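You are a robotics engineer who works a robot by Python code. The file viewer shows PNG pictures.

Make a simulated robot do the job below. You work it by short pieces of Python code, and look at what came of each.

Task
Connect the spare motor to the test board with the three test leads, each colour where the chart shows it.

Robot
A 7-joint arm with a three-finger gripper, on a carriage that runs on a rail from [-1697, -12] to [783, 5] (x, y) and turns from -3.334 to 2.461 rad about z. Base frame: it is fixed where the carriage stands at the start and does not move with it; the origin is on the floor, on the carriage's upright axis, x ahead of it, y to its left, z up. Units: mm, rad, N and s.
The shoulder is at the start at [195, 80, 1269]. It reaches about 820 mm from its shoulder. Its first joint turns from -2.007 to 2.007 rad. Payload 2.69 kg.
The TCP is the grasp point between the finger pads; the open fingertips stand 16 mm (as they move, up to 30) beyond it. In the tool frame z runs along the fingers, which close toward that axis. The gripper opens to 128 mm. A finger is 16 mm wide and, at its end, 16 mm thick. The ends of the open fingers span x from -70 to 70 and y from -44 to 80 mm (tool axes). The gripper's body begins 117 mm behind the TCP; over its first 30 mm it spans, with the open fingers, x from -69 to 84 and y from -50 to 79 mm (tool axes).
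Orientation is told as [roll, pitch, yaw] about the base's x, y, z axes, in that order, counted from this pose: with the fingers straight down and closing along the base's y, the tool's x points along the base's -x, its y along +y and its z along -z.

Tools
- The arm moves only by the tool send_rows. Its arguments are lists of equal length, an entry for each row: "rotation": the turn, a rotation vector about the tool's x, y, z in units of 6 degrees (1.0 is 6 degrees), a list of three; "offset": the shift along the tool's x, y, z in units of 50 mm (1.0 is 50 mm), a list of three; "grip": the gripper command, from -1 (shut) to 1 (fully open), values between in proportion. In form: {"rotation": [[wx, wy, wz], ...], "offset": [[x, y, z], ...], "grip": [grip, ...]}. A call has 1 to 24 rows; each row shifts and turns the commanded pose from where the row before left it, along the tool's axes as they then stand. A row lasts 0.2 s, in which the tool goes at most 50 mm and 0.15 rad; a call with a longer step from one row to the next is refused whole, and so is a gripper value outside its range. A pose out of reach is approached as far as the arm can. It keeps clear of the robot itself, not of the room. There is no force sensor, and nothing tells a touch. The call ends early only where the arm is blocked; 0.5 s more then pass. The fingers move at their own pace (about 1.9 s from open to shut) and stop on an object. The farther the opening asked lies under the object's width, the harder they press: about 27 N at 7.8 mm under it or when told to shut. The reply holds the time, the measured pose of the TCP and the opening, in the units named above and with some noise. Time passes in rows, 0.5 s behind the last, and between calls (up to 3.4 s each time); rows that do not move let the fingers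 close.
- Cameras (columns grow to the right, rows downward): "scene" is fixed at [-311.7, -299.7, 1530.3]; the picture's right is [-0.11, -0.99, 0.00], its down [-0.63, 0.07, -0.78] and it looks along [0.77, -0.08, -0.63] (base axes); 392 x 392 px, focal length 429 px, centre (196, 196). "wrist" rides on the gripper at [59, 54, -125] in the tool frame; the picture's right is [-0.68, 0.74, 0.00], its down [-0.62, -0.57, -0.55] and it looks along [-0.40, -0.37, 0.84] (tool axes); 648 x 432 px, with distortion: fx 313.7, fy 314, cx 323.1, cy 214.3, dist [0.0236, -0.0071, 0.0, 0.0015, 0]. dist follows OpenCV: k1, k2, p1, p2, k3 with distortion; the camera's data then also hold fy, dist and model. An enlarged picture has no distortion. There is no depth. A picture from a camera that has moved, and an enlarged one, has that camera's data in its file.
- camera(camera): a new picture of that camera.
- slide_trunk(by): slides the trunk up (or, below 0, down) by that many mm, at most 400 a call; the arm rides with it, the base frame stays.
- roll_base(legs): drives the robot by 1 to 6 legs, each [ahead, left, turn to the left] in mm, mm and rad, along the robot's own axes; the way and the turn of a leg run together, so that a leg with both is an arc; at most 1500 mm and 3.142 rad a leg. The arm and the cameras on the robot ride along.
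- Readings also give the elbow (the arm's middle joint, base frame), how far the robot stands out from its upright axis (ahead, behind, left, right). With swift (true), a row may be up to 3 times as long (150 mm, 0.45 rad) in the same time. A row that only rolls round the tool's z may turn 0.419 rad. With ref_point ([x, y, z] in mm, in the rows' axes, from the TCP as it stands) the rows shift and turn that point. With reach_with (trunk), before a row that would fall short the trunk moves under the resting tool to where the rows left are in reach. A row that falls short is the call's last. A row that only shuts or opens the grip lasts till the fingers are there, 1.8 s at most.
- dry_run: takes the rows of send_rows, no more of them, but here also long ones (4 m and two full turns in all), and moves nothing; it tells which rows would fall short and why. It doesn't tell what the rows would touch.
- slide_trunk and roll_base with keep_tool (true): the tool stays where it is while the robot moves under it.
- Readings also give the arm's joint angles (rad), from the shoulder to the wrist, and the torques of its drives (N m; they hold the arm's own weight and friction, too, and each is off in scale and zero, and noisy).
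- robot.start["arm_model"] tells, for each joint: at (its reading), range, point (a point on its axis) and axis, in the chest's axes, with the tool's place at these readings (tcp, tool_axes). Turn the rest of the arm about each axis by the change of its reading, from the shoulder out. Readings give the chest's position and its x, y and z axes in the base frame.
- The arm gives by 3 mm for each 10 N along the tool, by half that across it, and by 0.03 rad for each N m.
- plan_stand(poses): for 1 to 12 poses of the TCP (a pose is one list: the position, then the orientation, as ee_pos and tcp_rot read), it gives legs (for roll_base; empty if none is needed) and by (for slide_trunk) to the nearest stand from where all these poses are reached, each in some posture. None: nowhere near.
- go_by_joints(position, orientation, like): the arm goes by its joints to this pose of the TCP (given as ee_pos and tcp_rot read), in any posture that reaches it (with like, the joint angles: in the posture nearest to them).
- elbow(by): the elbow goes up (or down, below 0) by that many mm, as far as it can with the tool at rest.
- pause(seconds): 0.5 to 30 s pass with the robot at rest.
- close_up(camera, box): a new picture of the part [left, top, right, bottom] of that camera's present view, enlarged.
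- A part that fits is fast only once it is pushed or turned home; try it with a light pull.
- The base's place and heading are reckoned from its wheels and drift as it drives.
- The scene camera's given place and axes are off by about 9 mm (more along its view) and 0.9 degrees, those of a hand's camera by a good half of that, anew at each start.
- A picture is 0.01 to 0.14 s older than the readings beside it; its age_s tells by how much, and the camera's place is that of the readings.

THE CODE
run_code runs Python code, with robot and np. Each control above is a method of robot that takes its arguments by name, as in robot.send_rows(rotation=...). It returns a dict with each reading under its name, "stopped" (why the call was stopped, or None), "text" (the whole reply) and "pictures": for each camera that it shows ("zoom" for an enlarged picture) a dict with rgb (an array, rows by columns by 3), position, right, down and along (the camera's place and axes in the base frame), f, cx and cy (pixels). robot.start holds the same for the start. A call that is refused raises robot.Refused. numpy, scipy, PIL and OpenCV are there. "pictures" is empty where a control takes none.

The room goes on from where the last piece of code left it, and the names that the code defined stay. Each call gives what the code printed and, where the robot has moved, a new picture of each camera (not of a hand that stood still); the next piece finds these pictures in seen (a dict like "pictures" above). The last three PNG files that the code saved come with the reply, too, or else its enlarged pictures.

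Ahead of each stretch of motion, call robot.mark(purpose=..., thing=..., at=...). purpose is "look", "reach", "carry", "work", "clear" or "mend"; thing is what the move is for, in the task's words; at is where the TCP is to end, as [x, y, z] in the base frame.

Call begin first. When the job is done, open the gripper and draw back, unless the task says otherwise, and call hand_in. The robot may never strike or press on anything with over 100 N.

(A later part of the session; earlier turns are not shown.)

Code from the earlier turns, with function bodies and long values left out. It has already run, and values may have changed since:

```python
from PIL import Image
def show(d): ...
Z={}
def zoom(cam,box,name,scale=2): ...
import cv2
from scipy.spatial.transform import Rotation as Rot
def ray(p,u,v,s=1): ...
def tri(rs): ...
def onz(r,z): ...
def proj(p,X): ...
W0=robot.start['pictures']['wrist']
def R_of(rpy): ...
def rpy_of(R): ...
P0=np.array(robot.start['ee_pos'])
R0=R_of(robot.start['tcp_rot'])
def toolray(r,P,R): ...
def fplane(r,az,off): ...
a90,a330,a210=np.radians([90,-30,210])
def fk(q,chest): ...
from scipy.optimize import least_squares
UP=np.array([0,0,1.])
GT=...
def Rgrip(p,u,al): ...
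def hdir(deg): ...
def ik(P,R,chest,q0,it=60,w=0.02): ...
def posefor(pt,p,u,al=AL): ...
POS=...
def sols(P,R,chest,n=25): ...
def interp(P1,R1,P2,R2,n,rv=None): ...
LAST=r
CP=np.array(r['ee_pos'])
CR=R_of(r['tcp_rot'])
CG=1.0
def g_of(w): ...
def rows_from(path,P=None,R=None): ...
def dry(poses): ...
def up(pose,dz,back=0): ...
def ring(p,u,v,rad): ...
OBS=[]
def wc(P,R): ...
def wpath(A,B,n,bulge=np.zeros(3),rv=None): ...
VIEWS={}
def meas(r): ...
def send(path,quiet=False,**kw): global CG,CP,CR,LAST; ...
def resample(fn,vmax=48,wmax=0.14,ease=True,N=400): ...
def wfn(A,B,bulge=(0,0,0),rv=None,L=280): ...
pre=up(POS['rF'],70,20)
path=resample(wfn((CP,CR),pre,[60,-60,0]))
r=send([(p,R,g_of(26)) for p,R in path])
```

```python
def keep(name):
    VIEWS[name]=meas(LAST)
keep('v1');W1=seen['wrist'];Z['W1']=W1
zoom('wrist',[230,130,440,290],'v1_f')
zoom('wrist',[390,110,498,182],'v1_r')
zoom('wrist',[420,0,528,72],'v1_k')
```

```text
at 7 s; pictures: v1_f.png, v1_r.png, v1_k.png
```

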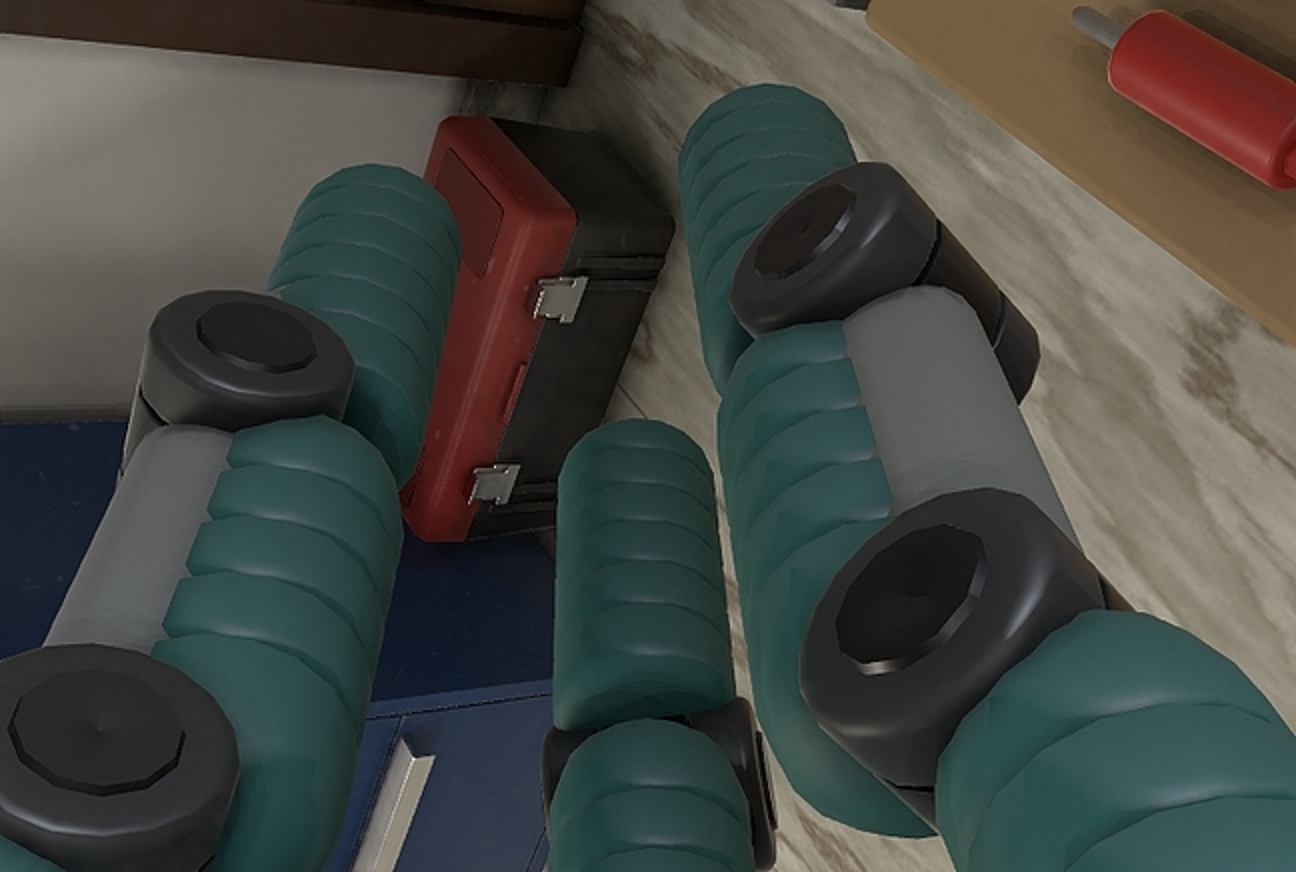

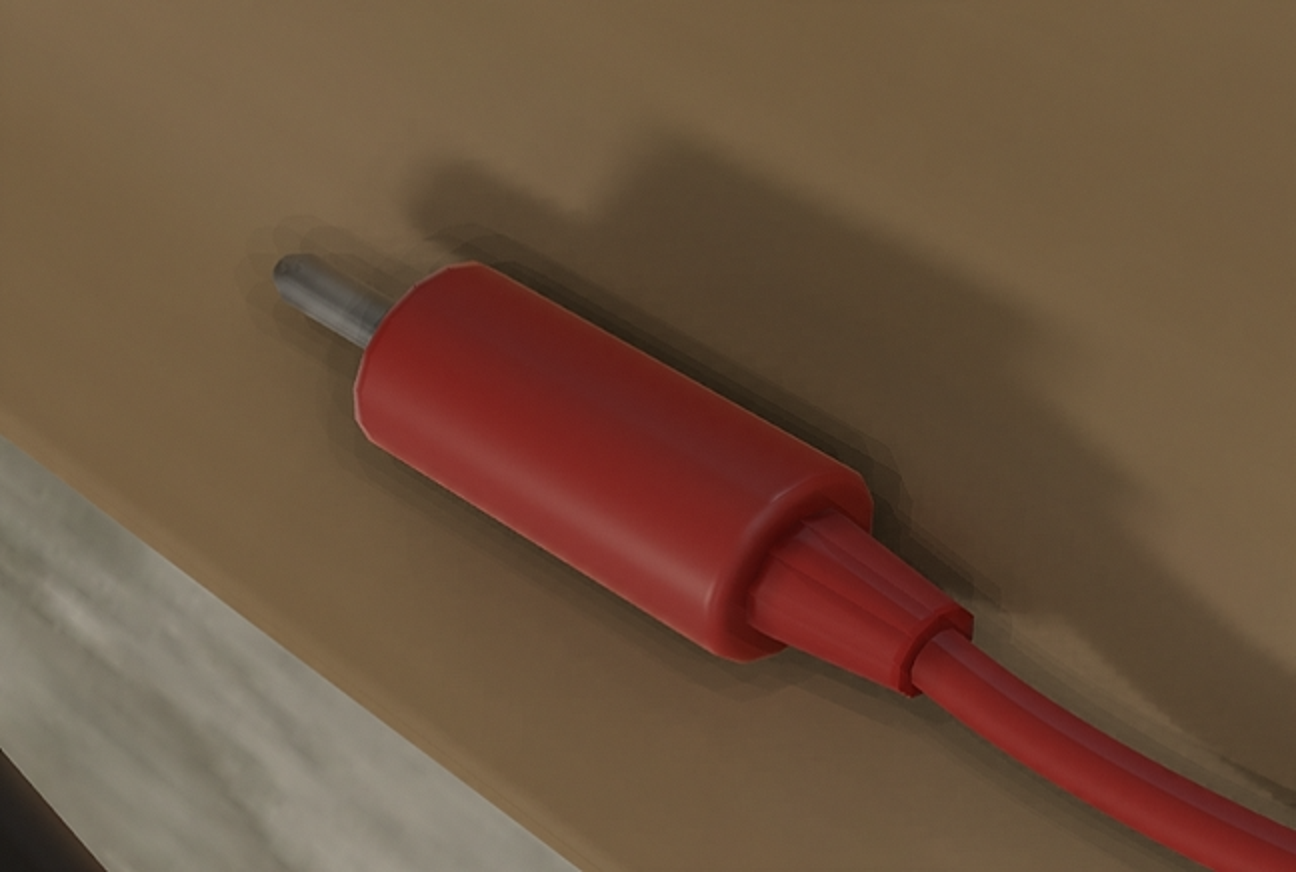

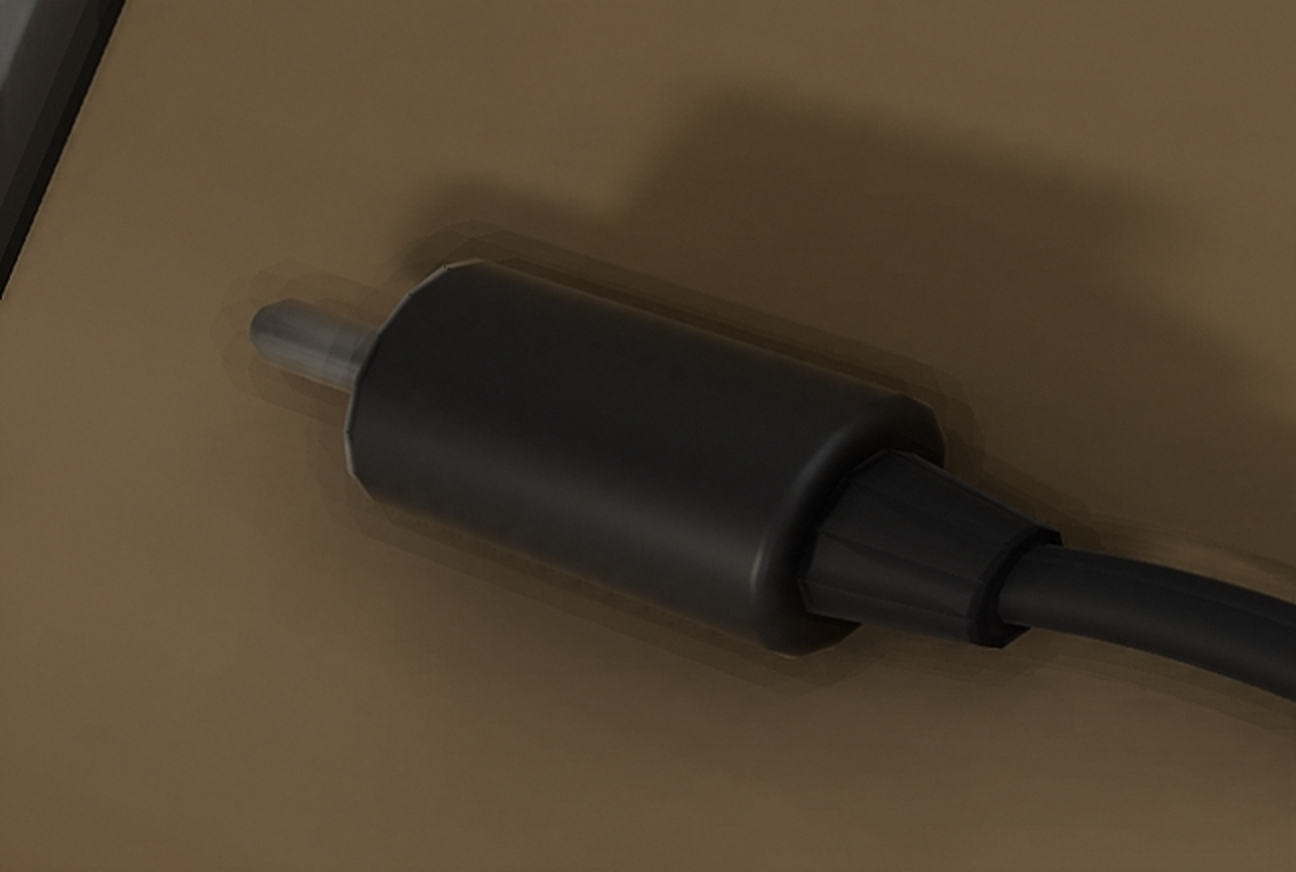

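```python
from PIL import ImageDraw
def teal(p):
    im=cv2.GaussianBlur(p['rgb'].astype(np.float32),(0,0),0.6)
    return (im[...,1]-im[...,0])/(im.sum(2)+10)
def capfit(p,u,v,rad,a0,a1,P,R):
    """silhouette points of a fingertip between image angles a0..a1 (deg) -> unit rays in tool axes"""
    T=teal(p);pts=[]
    for t in np.radians(np.linspace(a0,a1,40)):
        rs=np.linspace(0.6*rad,1.5*rad,300);xs=u+rs*np.cos(t);ys=v+rs*np.sin(t)
        s=cv2.remap(T,np.float32(xs)[None],np.float32(ys)[None],cv2.INTER_LINEAR)[0]
        i=np.argmax(s<0.5*np.median(s[:30]))
        pts.append((xs[i],ys[i]))
    D=np.array([R.T@ray(p,*q)[1] for q in pts])
    keep=np.ones(len(D),bool)
    for k in range(3):
        n=np.linalg.lstsq(D[keep],np.ones(keep.sum()),rcond=None)[0];c=n/np.linalg.norm(n);ang=np.arccos(1/np.linalg.norm(n))
        e=np.arccos(D@c)-ang;keep=np.abs(e)<max(3*np.median(np.abs(e)),1e-4)
    return c,ang,e,pts
P1,R1=VIEWS['v1']
for n,b in dict(c90=[310,130,418,202],c330=[230,145,338,217],c210=[280,190,388,262]).items():
    Z[n]=robot.close_up(camera='wrist',box=b)['pictures']['zoom']
def zpos(p,src,u,v,s=2):
    o,d=ray(src,u,v,s);return proj(p,o+100*d)
CAPS={}
spec={'o90':(205,228,118,120,290,P0,R0),'o330':(385,198,118,-135,45,P0,R0),'o210':(298,135,78,-180,0,P0,R0),
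 'c90':(*zpos(Z['c90'],Z['v1_f'],767,170),86,-190,-15,P1,R1),'c330':(*zpos(Z['c330'],Z['v1_f'],378,250),84,-160,10,P1,R1),'c210':(*zpos(Z['c210'],Z['v1_f'],637,495),77,-180,0,P1,R1)}
ims=[]
for n,s in spec.items():
    c,ang,e,pts=capfit(Z[n],*s);CAPS[n]=(c,ang);print(n,c,8/np.sin(ang),np.abs(e).max()*170)
    im=Image.fromarray(Z[n]['rgb']);d=ImageDraw.Draw(im)
    for q in pts:d.ellipse([q[0]-1,q[1]-1,q[0]+1,q[1]+1],fill=(255,0,0))
    ims.append(np.array(im)[:432])
Image.fromarray(np.vstack([np.hstack(ims[:3]),np.hstack(ims[3:])])).save('caps.png')
CAM0=R1.T@(W1['position']-P1);print(CAM0,R0.T@(W0['position']-P0))
for n,az in [('90',a90),('330',a330)]:
    for s in 'oc': print(s+n,fplane((CAM0,CAPS[s+n][0]),az,0))
def res(x):
    dc,dr=x[:3],x[3:6];zo,zc,Rc,rad=x[6:]
    Q=Rot.from_rotvec(dr).as_matrix();out=[]
    for n,az in [('90',a90),('330',a330),('210',a210)]:
        for s,RR,z in (('o',72,zo),('c',Rc,zc)):
            X=np.array([RR*np.cos(az),RR*np.sin(az),z])-(CAM0+dc);c,ang=CAPS[s+n];L=np.linalg.norm(X)
            out+=list((X-L*(Q@c))/0.3);out.append((L*np.sin(ang)-rad)/0.3)
    return np.r_[out,dc/3,dr/0.006,(zo-8)/1.0,(Rc-21.05)/0.5]
s=least_squares(res,np.r_[np.zeros(6),8,20,21,8]);print(s.x[:3],s.x[3:6]*1000,s.x[6:],s.cost);print(res(s.x))
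```

```text
o90 [-0.4   0.14  0.9 ] 144.22395372127593 0.11447860276590623
o330 [ 0.03 -0.56  0.83] 157.5276049093821 0.15621490234767338
o210 [-0.61 -0.45  0.65] 191.59257584974569 0.33046537509202945
c90 [-0.37 -0.19  0.91] 158.9624846790146 0.1550003568289826
c330 [-0.24 -0.39  0.89] 162.87420554626067 0.10514318878944322
c210 [-0.44 -0.36  0.82] 174.21223451407755 2.7647684673705024
[  59.61   54.12 -123.55] [  59.2    54.65 -123.89]
o90 [74.94 10.37]
c90 [22.49 24.74]
o330 [75.03 12.43]
c330 [21.66 26.42]
[-3.27 -2.94  1.69] [-3.02 10.16 -4.24] [ 7.81 22.41 21.2   7.99] 4.994698904636442
[-0.68  0.31 -0.35 -0.2   0.16 -0.1   0.04 -0.15 -0.15 -0.72 -0.47 -0.15 -0.07 -0.42 -0.2  -0.18  0.5   0.61  0.87  0.69  0.13  0.23  0.17 -0.01 -1.09 -0.98
  0.56 -0.5   1.69 -0.71 -0.19  0.3 ]
at 7 s; pictures: caps.png
```

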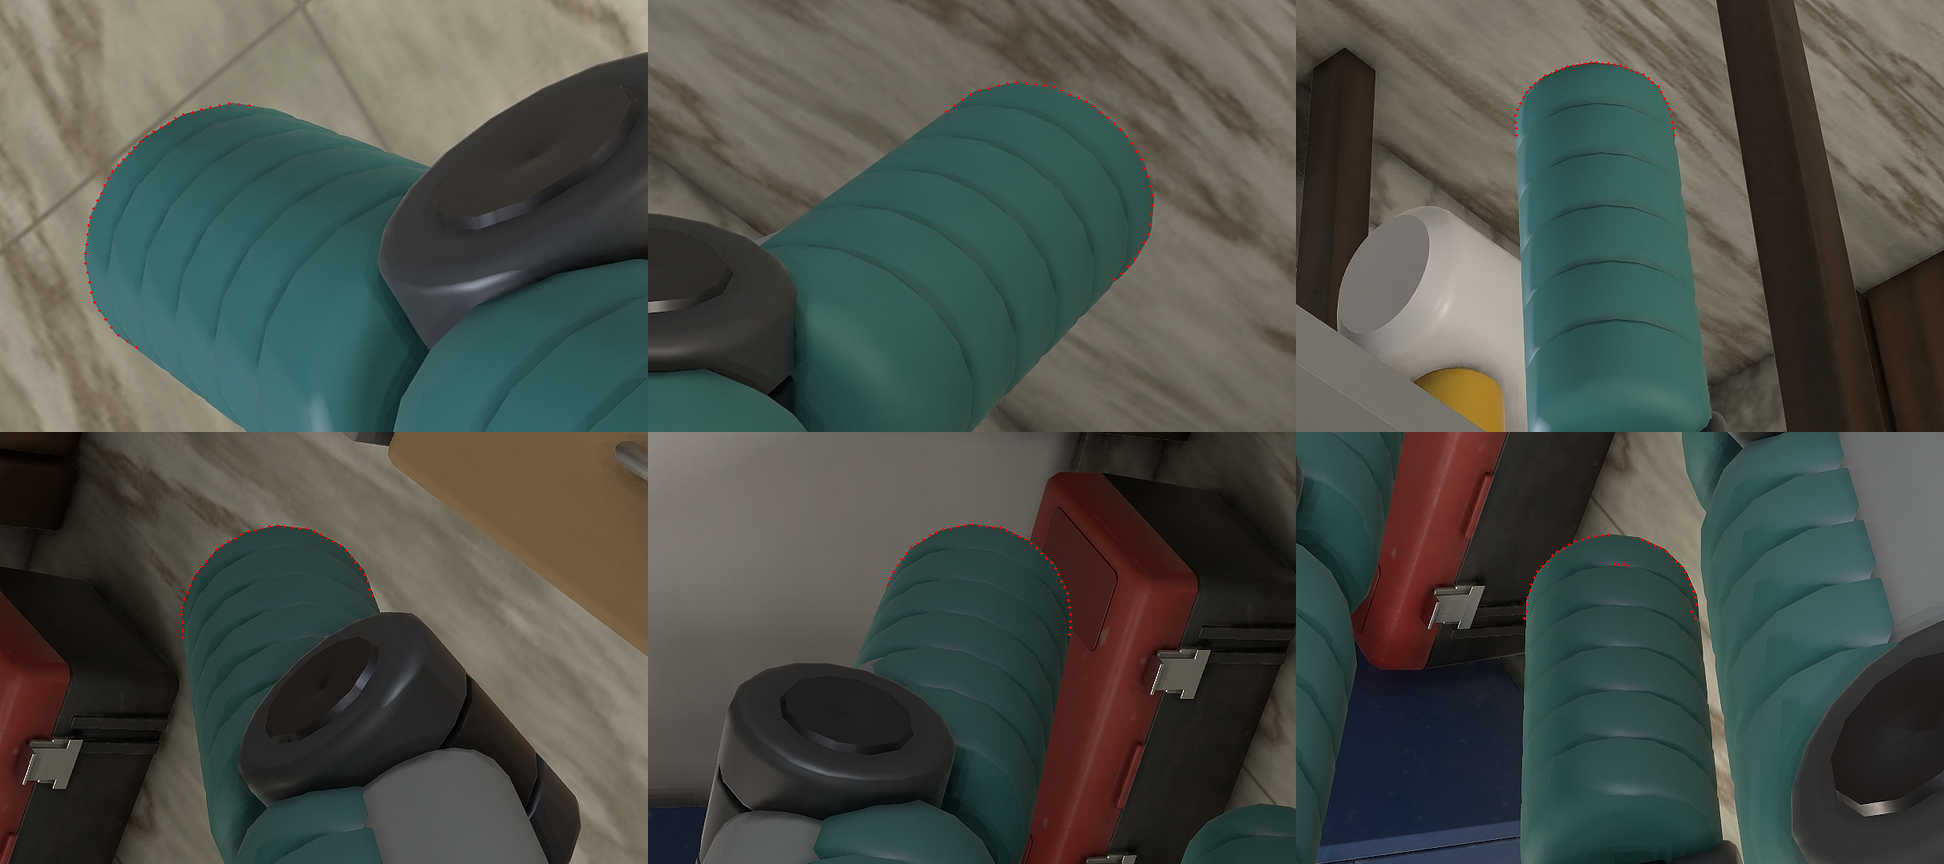

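```python
DC=s.x[:3].copy();QC=Rot.from_rotvec(s.x[3:6]).as_matrix()
def axes(p):
    A=np.array([p['right'],p['down'],p['along']],float).T;U,_,V=np.linalg.svd(A);return U@V
AN=Rot.from_matrix([R0.T@axes(W0),R1.T@axes(W1)]).mean().as_matrix()
print(Rot.from_matrix(R0.T@axes(W0)@AN.T).as_rotvec()*1000)
def toolof(p):
    R=axes(p)@AN.T;return np.array(p['position'])-R@CAM0,R
def cal(p):
    P,R=toolof(p);q=dict(p);q['position']=P+R@(CAM0+DC);A=R@QC@AN
    q['right'],q['down'],q['along']=A.T;return q
def tcal(p):
    q=dict(p);q['position']=CAM0+DC;q['right'],q['down'],q['along']=(QC@AN).T;return q
for off in (10,11,12,13):
    f=tcal(Z['v1_f'])
    print(off,'closed: dist',fplane(ray(f,806,232,2),a90,off),fplane(ray(f,258,332,2),a330,-off),'knuckle',fplane(ray(f,905,597,2),a90,off),fplane(ray(f,101,728,2),a330,-off),
      'open',fplane(ray(tcal(Z['w_f2']),767,162,2),a90,off),fplane(ray(tcal(Z['w_finger']),408,271,2),a330,-off))
for n,a,b,c in [('red tip',(287,270),(936,359),(75,326)),('red boot',(936,653),(718,232),(93,436))]:
    print(n,tri([ray(cal(Z['v1_r']),*a,2),ray(cal(Z['w_far']),*b,2)]),tri([ray(cal(Z['v1_r']),*a,2),ray(Z['farplugs'],*c,2)]))
for n,a,b,c in [('blk tip',(262,328),(811,552),(327,265)),('blk boot',(1015,588),(608,428),(342,370))]:
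    print(n,tri([ray(cal(Z['v1_k']),*a,2),ray(cal(Z['w_far']),*b,2)]),tri([ray(cal(Z['v1_k']),*a,2),ray(Z['farplugs'],*c,2)]))
```

```text
[ 1.23  0.15 -1.11]
10 closed: dist [ 28.51 -16.28] [ 28.08 -14.81] knuckle [ 29.03 -57.2 ] [ 29.03 -56.89] open [ 78.37 -29.9 ] [ 78.64 -28.08]
11 closed: dist [ 29.   -18.56] [ 28.   -16.52] knuckle [ 29.51 -58.6 ] [ 28.93 -57.93] open [ 77.79 -31.89] [ 77.76 -29.58]
12 closed: dist [ 29.49 -20.84] [ 27.92 -18.23] knuckle [ 29.99 -59.99] [ 28.84 -58.97] open [ 77.2  -33.87] [ 76.87 -31.08]
13 closed: dist [ 29.98 -23.12] [ 27.84 -19.94] knuckle [ 30.47 -61.39] [ 28.75 -60.01] open [ 76.61 -35.86] [ 75.98 -32.58]
red tip (array([ 773.95, -301.91,  825.06]), [0.97, 0.97]) (array([ 781.15, -289.92,  824.53]), [12.21, 12.21])
red boot (array([ 719.99, -303.97,  825.83]), [1.61, 1.61]) (array([ 719.96, -293.74,  831.75]), [11.82, 11.82])
blk tip (array([ 794.46, -372.81,  824.11]), [0.94, 0.94]) (array([ 754.36, -357.73,  864.7 ]), [11.49, 11.49])
blk boot (array([ 740.17, -371.46,  824.63]), [1.27, 1.27]) (array([ 717.43, -358.11,  855.93]), [10.73, 10.73])
at 7 s; pictures: none, as the robot has not moved
```

```python
def px(u,v,s=2): return np.array([(u+0.5)/s-0.5,(v+0.5)/s-0.5])
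for n,a,b,c in [('rFt',(287,270),(936,359),(75,329)),('rFb',(936,653),(718,232),(93,433)),('kFt',(262,328),(811,552),(327,268)),('kFb',(1015,588),(608,428),(342,368))]:
    OBS+= [('v1',Z['v1_r' if n[0]=='r' else 'v1_k'],n,px(*a)),('v0',Z['w_far'],n,px(*b)),('scene',Z['farplugs'],n,px(*c))]
for n,b,c in [('yFt',(538,702),(661,259)),('yFb',(349,583),(669,358))]:
    OBS+= [('v0',Z['w_far'],n,px(*b)),('scene',Z['farplugs'],n,px(*c))]
for n,b in [('START',(807,512)),('COM',(659,440)),('LOW',(503,363)),('MED',(337,282))]:
    OBS.append(('v0',Z['w_motor'],n,px(*b)))
for n,a in [('rNt',(200,636)),('rNb',(153,345)),('kNt',(371,505)),('kNb',(338,224)),('yNt',(601,509)),('yNb',(585,226))]:
    OBS.append(('scene',Z['nearplugs'],n,px(*a)))
SOCK=['START','COM','LOW','MED','HIGH','LIVE','NEUT','1.5','2.5','4']
def adj(p,x):
    q=dict(p);Q=Rot.from_rotvec(x[3:]).as_matrix();q['position']=np.array(p['position'])+x[:3]
    q['right'],q['down'],q['along']=(Q@axes(p)).T;return q
def wadj(p,x):
    P,R=toolof(p);q=dict(p);q['position']=P+R@(CAM0+DC+x[:3]);A=R@Rot.from_rotvec(x[3:]).as_matrix()@QC@AN
    q['right'],q['down'],q['along']=A.T;return q
def BA(verbose=True):
    views=sorted({o[0] for o in OBS});names=sorted({o[2] for o in OBS})
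    X0=[]
    for n in names:
        o=[o for o in OBS if o[2]==n][0];X0.append(onz(ray(o[1],*o[3]),860 if n in SOCK else 826)[:2])
    nv=len(views)
    def unpack(x):
        V=dict(zip(views,x[:6*nv].reshape(-1,6)));w=x[6*nv:6*nv+6];zs,zp,pitch=x[6*nv+6:6*nv+9]
        XY=x[6*nv+9:].reshape(-1,2)
        return V,w,zs,zp,pitch,{n:np.r_[xy,zs if n in SOCK else zp] for n,xy in zip(names,XY)}
    def f(x,rep=False):
        V,w,zs,zp,pitch,X=unpack(x);out=[]
        for v,p,n,uv in OBS:
            q=adj(p if v=='scene' else wadj(p,w),V[v]);L=np.linalg.norm(X[n]-q['position'])
            e=(proj(q,X[n])-uv)/p['f']*L
            sg=(0.15 if n in SOCK else 0.5)*(2 if v=='v0' else 1)
            out+=list(e/sg)
            if rep: print(v,n,e)
        for v in views:
            sp,sr={'scene':(8,0.012),'v0':(1.5,0.002)}.get(v,(0.3,0.001))
            out+=list(V[v][:3]/sp)+list(V[v][3:]/sr)
        out+=list(w[:3]/0.6)+list(w[3:]/0.004)
        for grp in (SOCK[:5],SOCK[5:]):
            for a,b in zip(grp,grp[1:]): out.append((np.linalg.norm(X[a]-X[b])-pitch)/0.1)
        return np.array(out)
    s=least_squares(f,np.r_[np.zeros(6*nv+6),860,826,48,np.ravel(X0)],x_scale='jac')
    V,w,zs,zp,pitch,X=unpack(s.x)
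    C=np.linalg.inv(s.jac.T@s.jac);sd=np.sqrt(np.diag(C))
    if verbose:
        print('cost',s.cost,'zs,zp,pitch',zs,zp,pitch,sd[6*nv+6:6*nv+9],'w',w[:3],w[3:]*1000)
        for v in views: print(v,V[v][:3],V[v][3:]*1000)
        for n in names: print(n,X[n])
    return V,w,X
V,wx,X=BA()
for c in ['rF','kF','yF','rN','kN','yN']: print(c,np.linalg.norm(X[c+'t']-X[c+'b']))
```

```text
cost 15.619271022379273 zs,zp,pitch 864.5438838335889 830.2857257479426 47.66446776454906 [2.16 2.07 0.21] w [ 0.12 -0.21  0.13] [3.01 0.95 3.09]
scene [-4.96 -4.9   2.14] [ 14.07   6.   -24.98]
v0 [-0.74 -0.53  0.01] [-0.31  0.56 -0.92]
v1 [ 0.04  0.03 -0.  ] [0.04 0.02 0.14]
1.5 [ 286.99 -531.19  864.54]
2.5 [ 239.35 -531.44  864.54]
4 [ 191.69 -531.7   864.54]
COM [ 642.5  -529.22  864.54]
HIGH [ 499.49 -530.03  864.54]
LIVE [ 382.3  -530.65  864.54]
LOW [ 594.83 -529.45  864.54]
MED [ 547.16 -529.73  864.54]
NEUT [ 334.64 -530.94  864.54]
START [ 690.18 -528.91  864.54]
kFb [ 736.28 -370.04  830.29]
kFt [ 788.35 -371.01  830.29]
kNb [ 199.9  -358.69  830.29]
kNt [ 146.78 -357.03  830.29]
rFb [ 716.94 -304.05  830.29]
rFt [ 769.11 -301.99  830.29]
rNb [ 180.94 -326.34  830.29]
rNt [ 127.75 -328.17  830.29]
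yFb [ 728.14 -455.82  830.29]
yFt [ 778.22 -460.65  830.29]
yNb [ 193.73 -398.63  830.29]
yNt [ 140.98 -392.37  830.29]
rF 52.209006640633724
kF 52.08379127608897
yF 50.306314804673235
rN 53.218214338398795
kN 53.1518756455852
yN 53.11941519742677
at 7 s; pictures: none, as the robot has not moved
```

```python
PINCH=GT@np.array([0,-7.8,22.3]);AL=28
def unit(v): v=np.array(v,float);return v/np.linalg.norm(v)
def line(B,g=None,vmax=48,wmax=0.14,A=None,L=0,bulge=(0,0,0),ease=True):
    A=(CP,CR) if A is None else A
    g=CG if g is None else g
    return [(p,R,g) for p,R in resample(wfn(A,B,bulge,L=L),vmax,wmax,ease)]
def plugpose(c,dz=0,s=24,al=None):
    p=unit(X[c+'t']-X[c+'b']);pt=X[c+'b']+p*(40-s)+UP*(2+dz)
    return posefor(pt,p,UP,AL if al is None else al)
B=plugpose('rF',20);print(B[0])
r=send(line(B,vmax=30));keep('v2')
```

```text
[ 716.91 -304.05  869.64]
t 8.6 P [ 717.6 -303.2  871.1] dP [0.69 0.85 1.46] dR(mrad) [1.27 0.84 0.36] w 26.1
 q [-0.44, 1.981, 1.709, 1.129, -1.377, -1.309, -1.908] tq [-0.38, 0.0, -13.79, 0.91, 0.88, -0.83, -0.03] chest z 1287.7
at 9 s; pictures: scene, wrist
```

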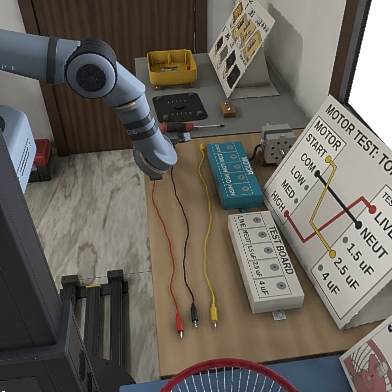

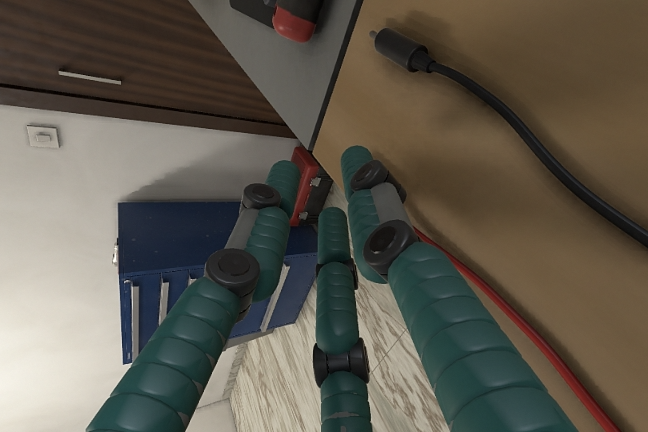

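```python
Z['W2']=seen['wrist']
zoom('wrist',[350,15,458,87],'v2_k')
zoom('wrist',[280,110,442,218],'v2_c')
Image.fromarray(Z['v1_f']['rgb']).save('tmp.png') if False else None
```

```text
at 9 s; pictures: v2_k.png, v2_c.png
```

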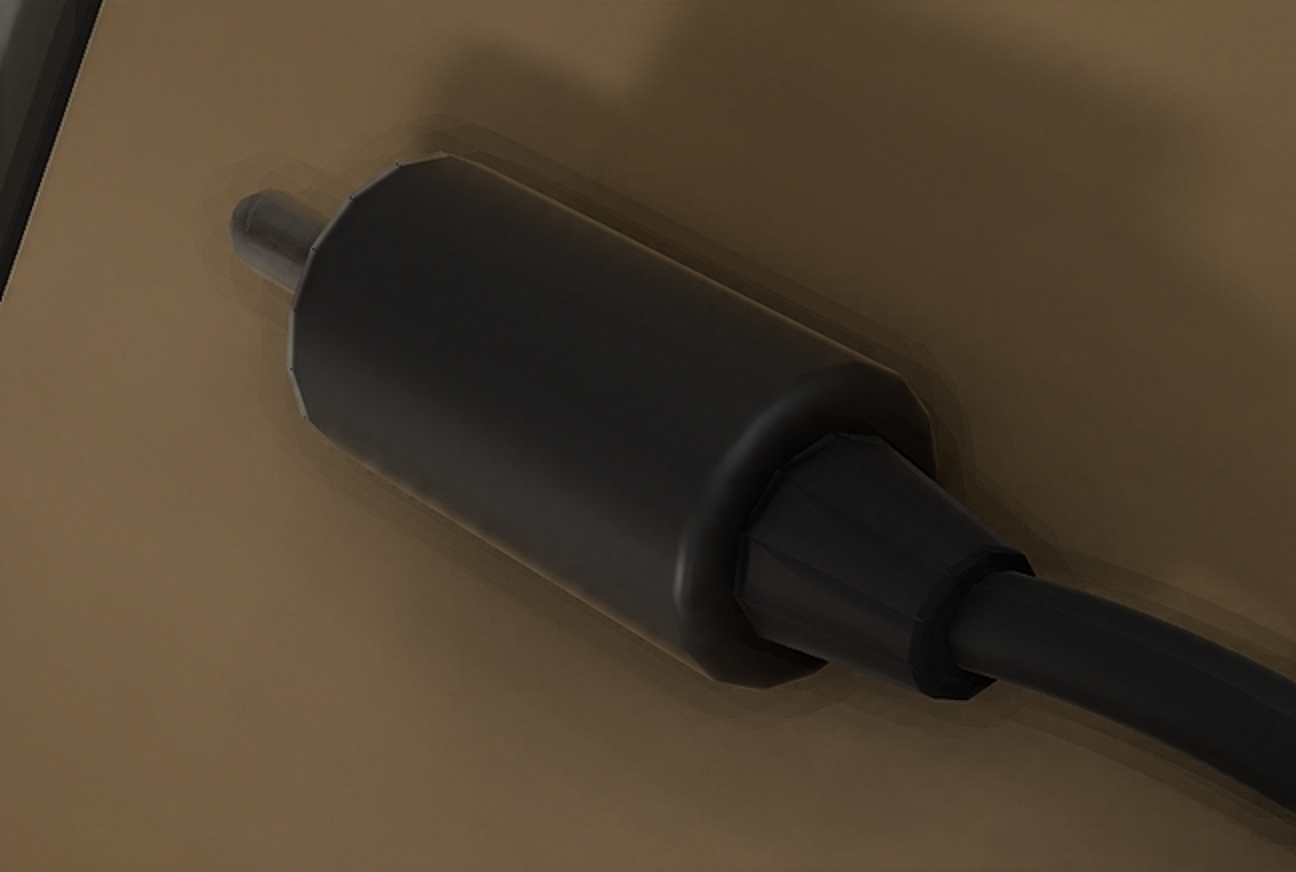

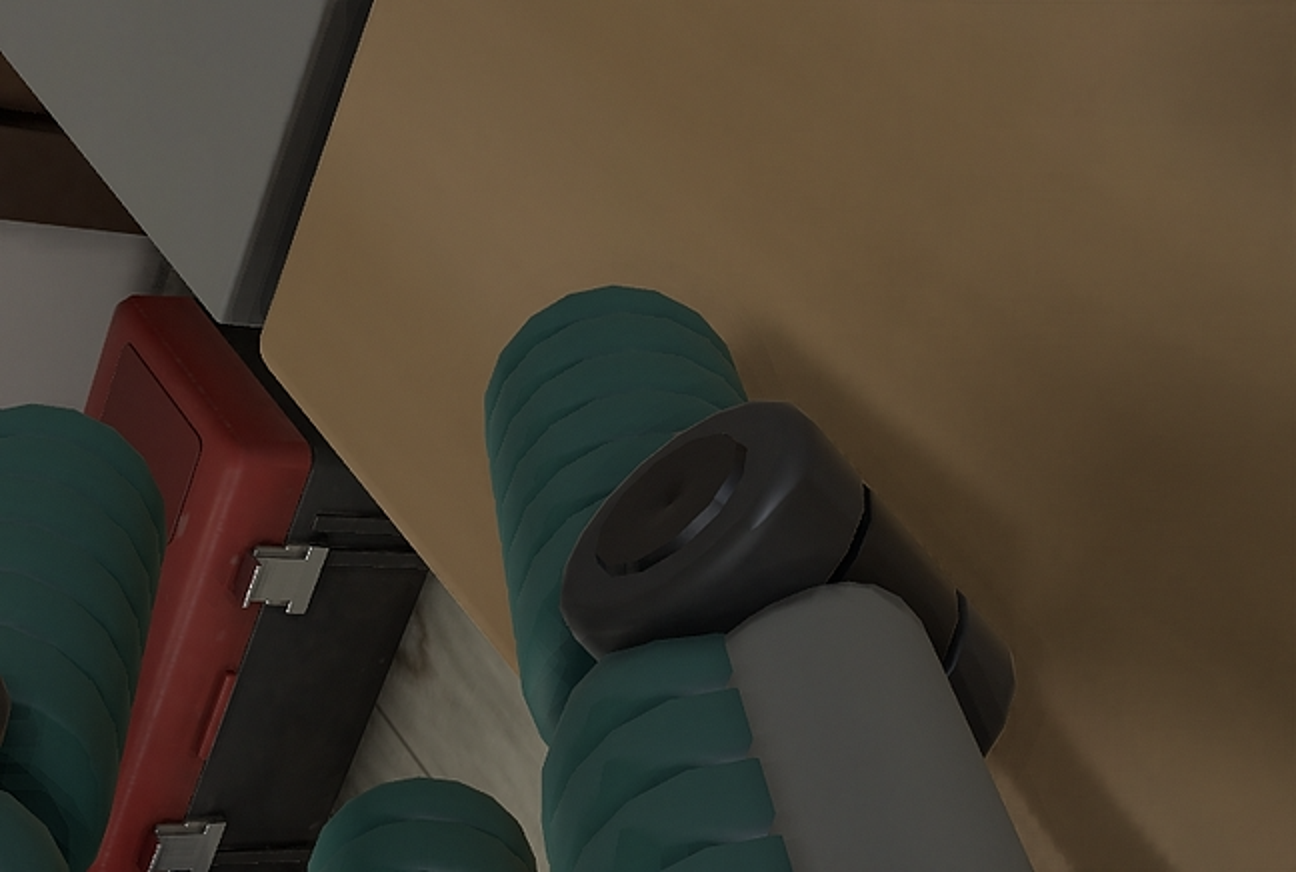

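```python
from scipy.spatial import ConvexHull
DIM=dict(r=6.0,lb=30.,lp=13.,lt=10.,rp=1.9,rt=2.7)
def parts(D):
    return dict(body=[(0,D['r']),(D['lb']-1.3,D['r']),(D['lb']-0.4,D['r']-0.4),(D['lb'],D['r']-1.3)],
                pin=[(-D['lp'],0.55*D['rp']),(-D['lp']+1.0,0.88*D['rp']),(-D['lp']/2,D['rp']),(0,0.9*D['rp'])],
                boot=[(D['lb'],4.0),(D['lb']+D['lt'],D['rt'])])
TH=np.linspace(0,2*np.pi,48,endpoint=False)
def projN(p,Xs):
    v=Xs-p['position'];z=v@p['along']
    return np.c_[p['cx']+p['f']*(v@p['right'])/z,p['cy']+p['f']*(v@p['down'])/z]
def hull(pic,F,p,prof):
    e1=unit(np.cross(p,[0.3,0.5,0.81]));e2=np.cross(p,e1)
    C=np.outer(np.cos(TH),e1)+np.outer(np.sin(TH),e2)
    U=projN(pic,np.vstack([F-s*p+r*C for s,r in prof]));h=ConvexHull(U);return U[h.vertices],h.equations
def silres(pic,F,p,clicks,D=DIM):
    out=[];pr=parts(D);L=np.linalg.norm(F-pic['position'])
    for part,pts in clicks.items():
        U,E=hull(pic,F,p,pr[part]);pts=np.array([px(*q) for q in pts])
        out+=list((pts@E[:,:2].T+E[:,2]).max(1)*L/pic['f'])
    return np.array(out)
def overlay(pic,F,p,name,D=DIM,extra=[]):
    im=Image.fromarray(pic['rgb']);im=im.resize((im.width*2,im.height*2),Image.BICUBIC);d=ImageDraw.Draw(im)
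    for part,prof in parts(D).items():
        U,E=hull(pic,F,p,prof);U=U*2+0.5;d.line([tuple(q) for q in U]+[tuple(U[0])],fill=(0,255,255),width=1)
    for Xe in extra:
        u=proj(pic,Xe)*2+0.5;d.line([u[0]-8,u[1],u[0]+8,u[1]],fill=(255,0,255));d.line([u[0],u[1]-8,u[0],u[1]+8],fill=(255,0,255))
    im.save(name+'.png')
ck1=dict(body=[(482,259),(446,266),(409,294),(345,432),(353,474),(374,501),(560,574),(755,645),(790,656),(700,329),(905,395),(934,409),(945,450)],
         pin=[(250,326),(258,310),(287,299),(260,355),(340,386),(360,326)],boot=[(1058,533),(1003,647),(972,643),(985,496)])
ck2=dict(body=[(445,153),(398,163),(350,198),(293,311),(288,370),(304,418),(500,548),(708,678),(762,689),(660,259),(900,375),(930,412)],
         pin=[(229,226),(236,203),(265,189),(236,252),(280,284),(315,211)],boot=[(1027,556),(968,700),(922,693),(950,497)])
cr1=dict(body=[(478,262),(445,267),(413,286),(354,390),(356,421),(372,441),(540,545),(716,655),(745,662),(660,362),(850,466),(871,493)],
         pin=[(272,272),(283,256),(302,253),(280,296),(350,340),(370,287)],boot=[(970,615),(912,697),(830,668),(910,560)])
def dirof(yaw,pit): return np.array([np.cos(yaw)*np.cos(pit),np.sin(yaw)*np.cos(pit),np.sin(pit)])
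k1,k2,r1=cal(Z['v1_k']),cal(Z['v2_k']),cal(Z['v1_r'])
def f(x):
    D=dict(zip(DIM,x[5:]));return np.r_[silres(k1,x[:3],dirof(*x[3:5]),ck1,D),silres(k2,x[:3],dirof(*x[3:5]),ck2,D)]
s=least_squares(f,np.r_[775,-371,830,0,0,list(DIM.values())],diff_step=None,x_scale='jac');print(s.x,np.degrees(s.x[3:5]),np.abs(s.fun).max());KF=s.x.copy()
D=dict(zip(DIM,s.x[5:]))
s=least_squares(lambda x:silres(r1,x[:3],dirof(*x[3:5]),cr1,D),np.r_[756,-302,830,0,0],x_scale='jac');print(s.x,np.degrees(s.x[3:5]),np.abs(s.fun).max())
overlay(k2,KF[:3],dirof(*KF[3:5]),'ov',D)
print(toolof(Z['W2'])[0]-VIEWS['v2'][0],Rot.from_matrix(toolof(Z['W2'])[1]@VIEWS['v2'][1].T).as_rotvec()*1000)
```

```text
[ 776.41 -372.06  827.44   -0.03    0.01    6.17   30.12   13.73    9.78    1.62    2.67] [-1.52  0.83] 0.3040324981135917
[ 756.4  -303.28  828.59    0.03    0.01] [1.99 0.3 ] 0.22684123405437215
[-2.61 -1.85  0.12] [ 0.08 -0.91  0.57]
at 9 s; pictures: ov.png
```

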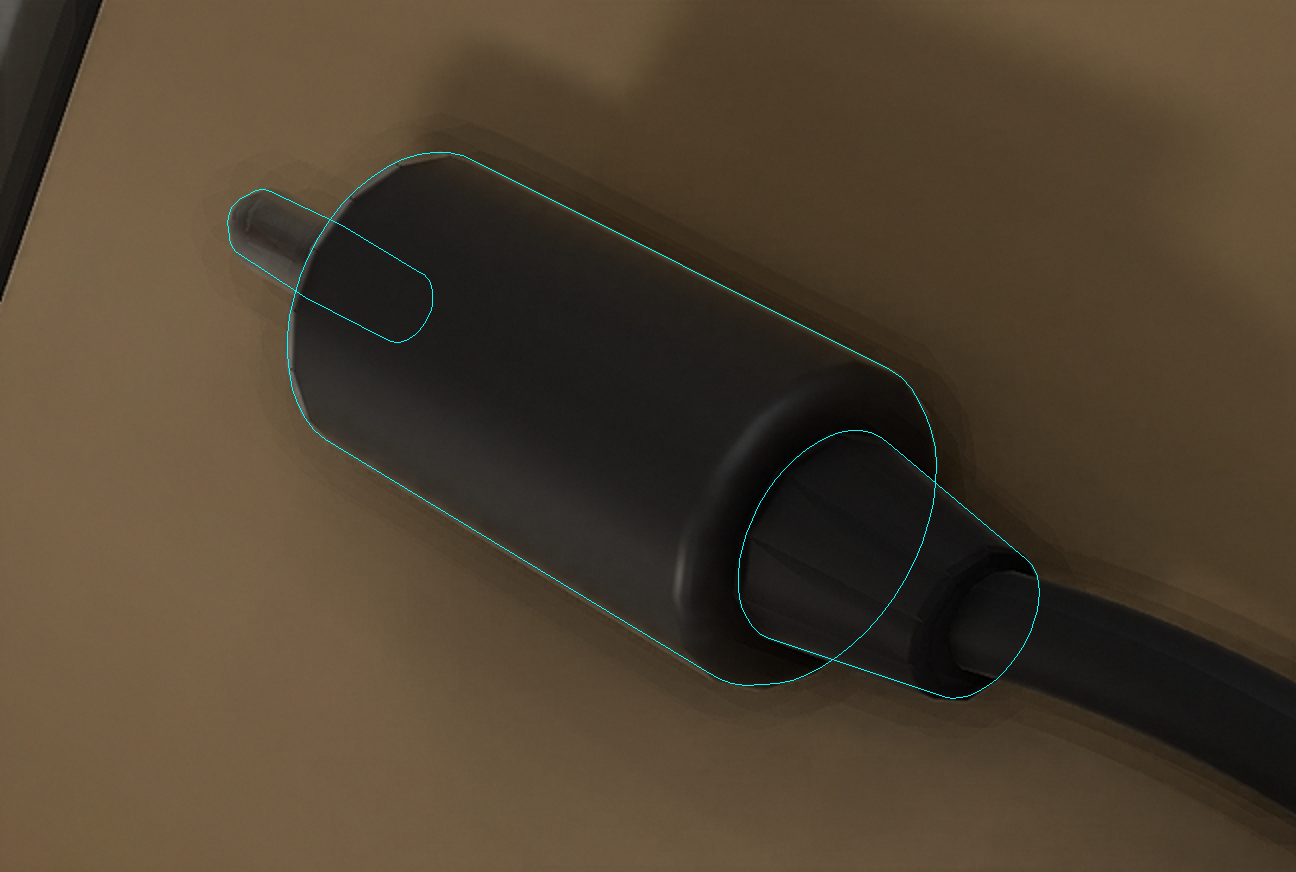

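```python
print(LAST['pictures'].keys())
for n,p in [('reply',LAST['pictures'].get('wrist')),('seen',Z['W2']),('zoom',Z['v2_k'])]:
    if p: print(n,toolof(p)[0]-CP,Rot.from_matrix(toolof(p)[1]@CR.T).as_rotvec()*1000,p['age_s'])
for i in range(3):
    r=robot.pause(seconds=0.5);P,R=meas(r)
    p=robot.camera(camera='wrist')['pictures']['wrist']
    print(r['clock'],P-CP,Rot.from_matrix(R@CR.T).as_rotvec()*1000,'pic',toolof(p)[0]-CP,Rot.from_matrix(toolof(p)[1]@CR.T).as_rotvec()*1000,r['joint angles'],r['chest position'])
print(r['text'])
```

```text
dict_keys([])
seen [-1.92 -1.    1.58] [ 1.35 -0.07  0.92] 0.088
zoom [-1.92 -1.    1.58] [ 1.35 -0.07  0.92] 0.088
9.1 [0.69 0.85 1.46] [ 1.92  3.13 -1.17] pic [-1.81 -0.99  1.6 ] [ 0.88  1.35 -0.61] [-0.443, 1.984, 1.707, 1.131, -1.375, -1.306, -1.909] [257.4, 2.3, 1287.7]
9.6 [0.79 0.85 1.46] [ 1.92  3.13 -1.17] pic [-1.72 -0.97  1.6 ] [ 0.94  1.41 -0.48] [-0.443, 1.984, 1.707, 1.131, -1.375, -1.306, -1.909] [257.5, 2.2, 1287.7]
10.1 [0.79 0.75 1.36] [ 1.92  3.13 -1.17] pic [-1.81 -1.07  1.61] [ 1.01  1.38 -0.54] [-0.443, 1.984, 1.707, 1.131, -1.375, -1.306, -1.909] [257.5, 2.2, 1287.7]
clock: 10.1
ee_pos: [717.7, -303.3, 871.0]
tcp_rot: [-0.753, 0.867, 2.293]
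gripper_width: 26.1
joint angles: [-0.443, 1.984, 1.707, 1.131, -1.375, -1.306, -1.909]
joint torques: [-0.16, -0.33, -13.64, 0.78, 0.76, -0.93, 0.01]
elbow: [469.0, -210.9, 1215.1]
trunk travel left (down, up): [-906.0, 84.0]
robot x, y, heading: [256.1, 0.5, -0.002]
stands out: [737.0, 2165.0, 233.0, 411.0]
chest position: [257.5, 2.2, 1287.7]
chest axes: [[1.0, -0.0016, 0.0], [0.0016, 1.0, 0.0], [0.0, 0.0, 1.0]]
at 10 s; pictures: scene, wrist
```

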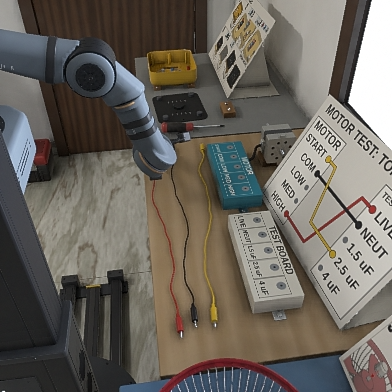

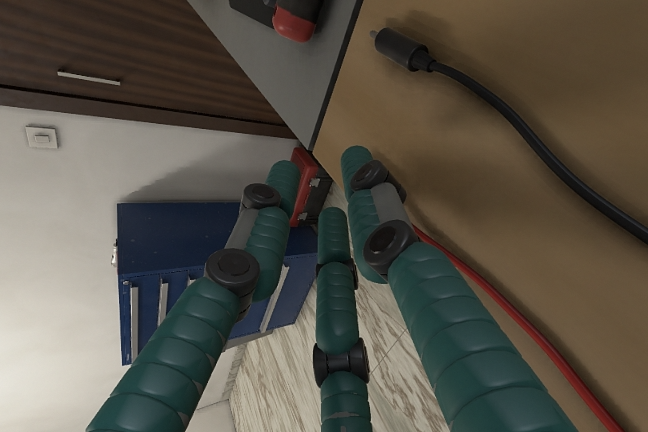

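```python
DIM=dict(r=6.2,lb=30.,lp=13.8,lt=10.,rp=1.7,rt=2.7)
def now():
    p=robot.camera(camera='wrist')['pictures']['wrist'];return toolof(p)
def err():
    P,R=now();return P-CP,Rot.from_matrix(R@CR.T).as_rotvec()
def pinch_now():
    P,R=now();return P+R@PINCH
def grasppose(F,p,dz=0,s=24,al=None):
    return posefor(np.array(F)-s*unit(p)+UP*(1.8+dz),p,UP,AL if al is None else al)
FrF=np.array([757,-303.1,827.8]);prF=dirof(np.radians(2),0)
e,_=err();B=grasppose(FrF,prF,3.0)
r=send(line((B[0]-e,B[1]),vmax=10))
print('err',err(),'pinch',pinch_now(),'want',B[0]+B[1]@PINCH)
zoom('wrist',[270,125,432,233],'v3')
overlay(cal(Z['v3']),FrF,prF,'v3',DIM)
```

```text
t 11.1 P [ 718.5 -303.9  848.8] dP [-0.31 -0.47  0.46] dR(mrad) [ 0.19 -0.97  5.6 ] w 26.1
 q [-0.389, 1.936, 1.782, 1.063, -1.375, -1.309, -1.92] tq [-0.44, -0.28, -12.28, 1.18, 0.46, -0.31, 0.0] chest z 1287.8
err (array([-2.01, -1.19,  3.01]), array([ 0.  , -0.  ,  0.01])) pinch [ 732.81 -303.96  834.  ] want [ 733.01 -303.94  832.6 ]
at 11 s; pictures: scene, wrist, v3.png
```

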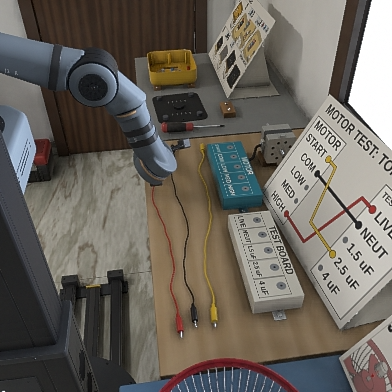

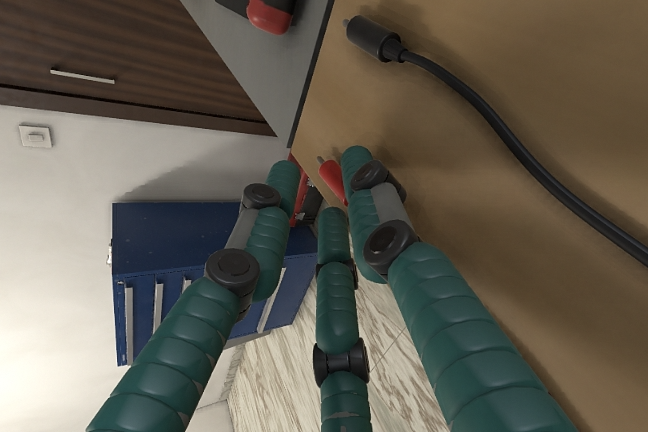

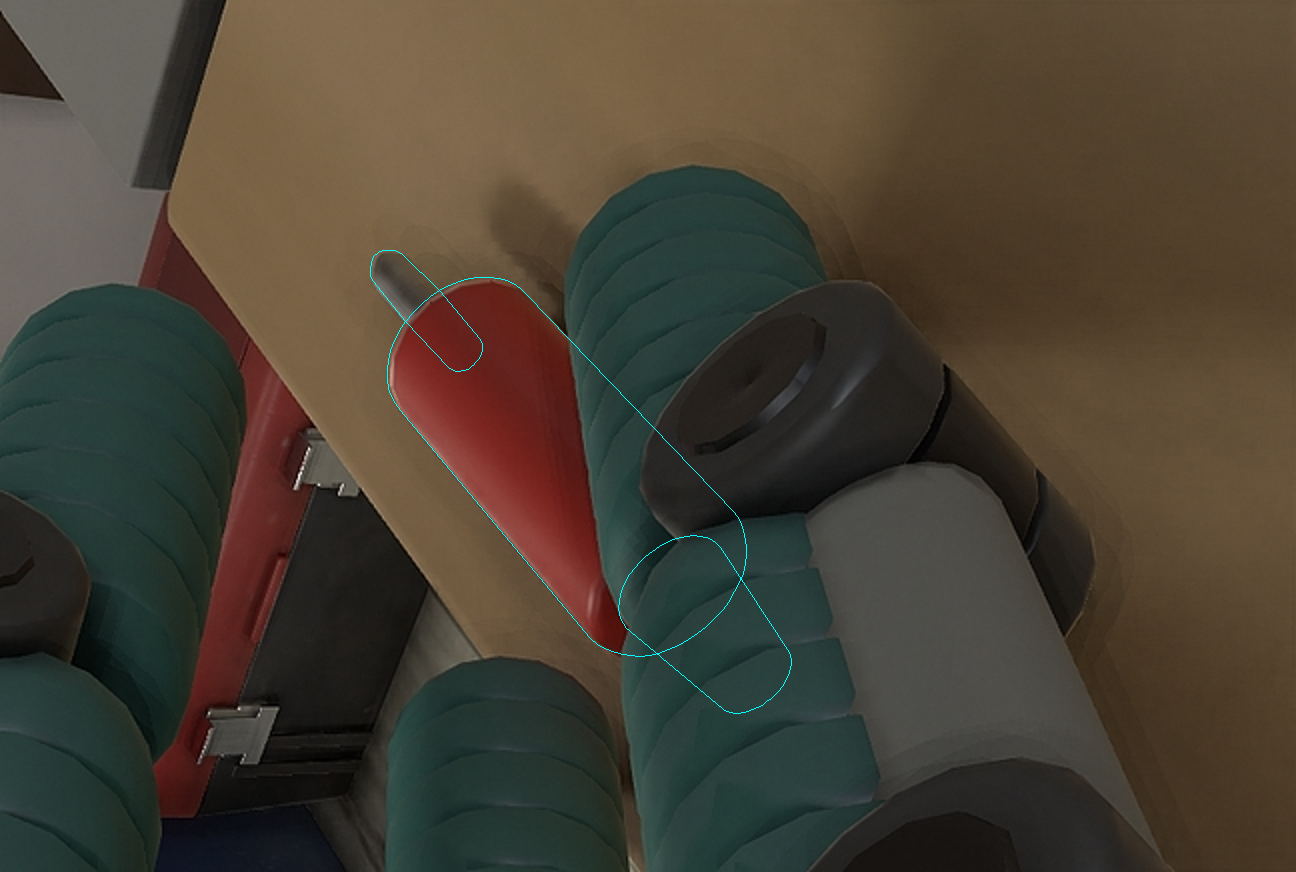

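```python
Pc=CP.copy()
r=send([(Pc+[0,0,-2.0],CR,g_of(20)),(Pc+[0,0,-3.8],CR,g_of(20)),(Pc+[0,0,-4.6],CR,g_of(20)),(Pc+[0,0,-4.6],CR,-1),(Pc+[0,0,-4.6],CR,-1)])
print('err',err(),'pinch',pinch_now())
zoom('wrist',[270,125,432,233],'v4')
overlay(cal(Z['v4']),FrF,prF,'v4',DIM)
```

```text
t 12.6 P [ 718.7 -302.9  846.4] dP [-0.11  0.53  2.66] dR(mrad) [ 0.37 -4.22  0.67] w 16.5
 q [-0.382, 1.929, 1.796, 1.054, -1.368, -1.312, -1.925] tq [-0.16, 0.0, -11.5, 1.0, 0.89, 0.6, -0.04] chest z 1289.4
err (array([-0.93, -0.73,  4.7 ]), array([-0.  , -0.01,  0.  ])) pinch [ 734.   -303.59  831.18]
at 13 s; pictures: scene, wrist, v4.png
```

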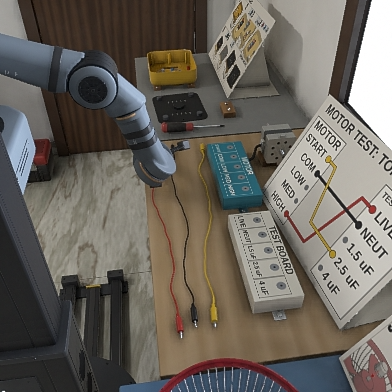

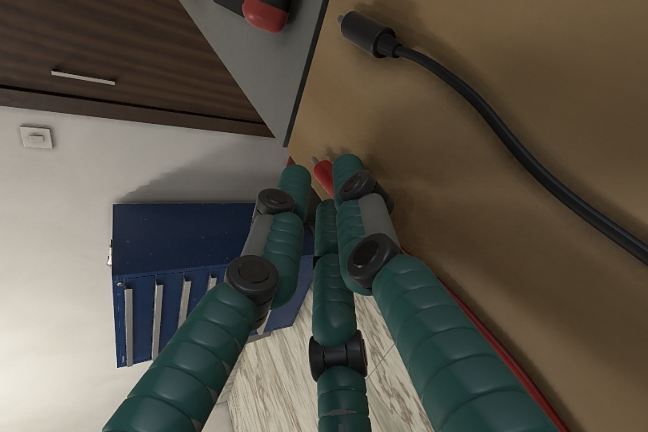

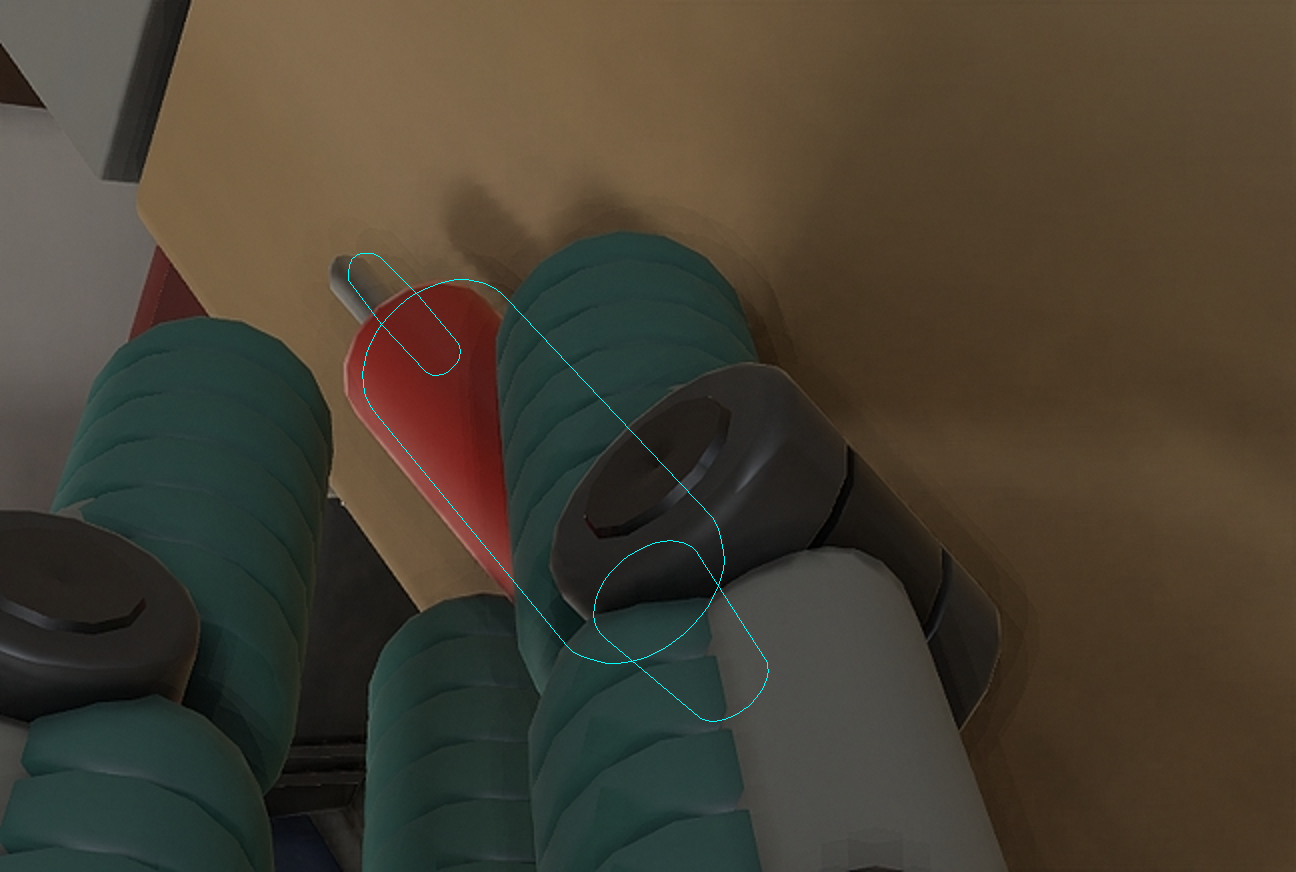

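```python
robot.mark(purpose='carry',thing='red test lead, plug to motor HIGH',at=posefor([499.5,-530,888],-UP,hdir(75),28)[0].tolist())
r=send(line((CP+[-8,-5,55],CR),vmax=22))
print('err',err(),'pinch',pinch_now())
zoom('wrist',[270,135,378,207],'v5');
```

```text
t 13.8 P [ 710.2 -308.1  899.4] dP [-0.61  0.33  0.66] dR(mrad) [ 1.18  2.46 -4.69] w 16.5
 q [-0.482, 2.035, 1.607, 1.222, -1.382, -1.307, -1.901] tq [0.07, -0.89, -13.7, 0.51, 0.81, -0.97, 0.04] chest z 1288.1
err (array([-2.19, -0.75,  1.24]), array([ 0.,  0., -0.])) pinch [ 724.58 -308.63  882.57]
at 14 s; pictures: scene, wrist, v5.png
```

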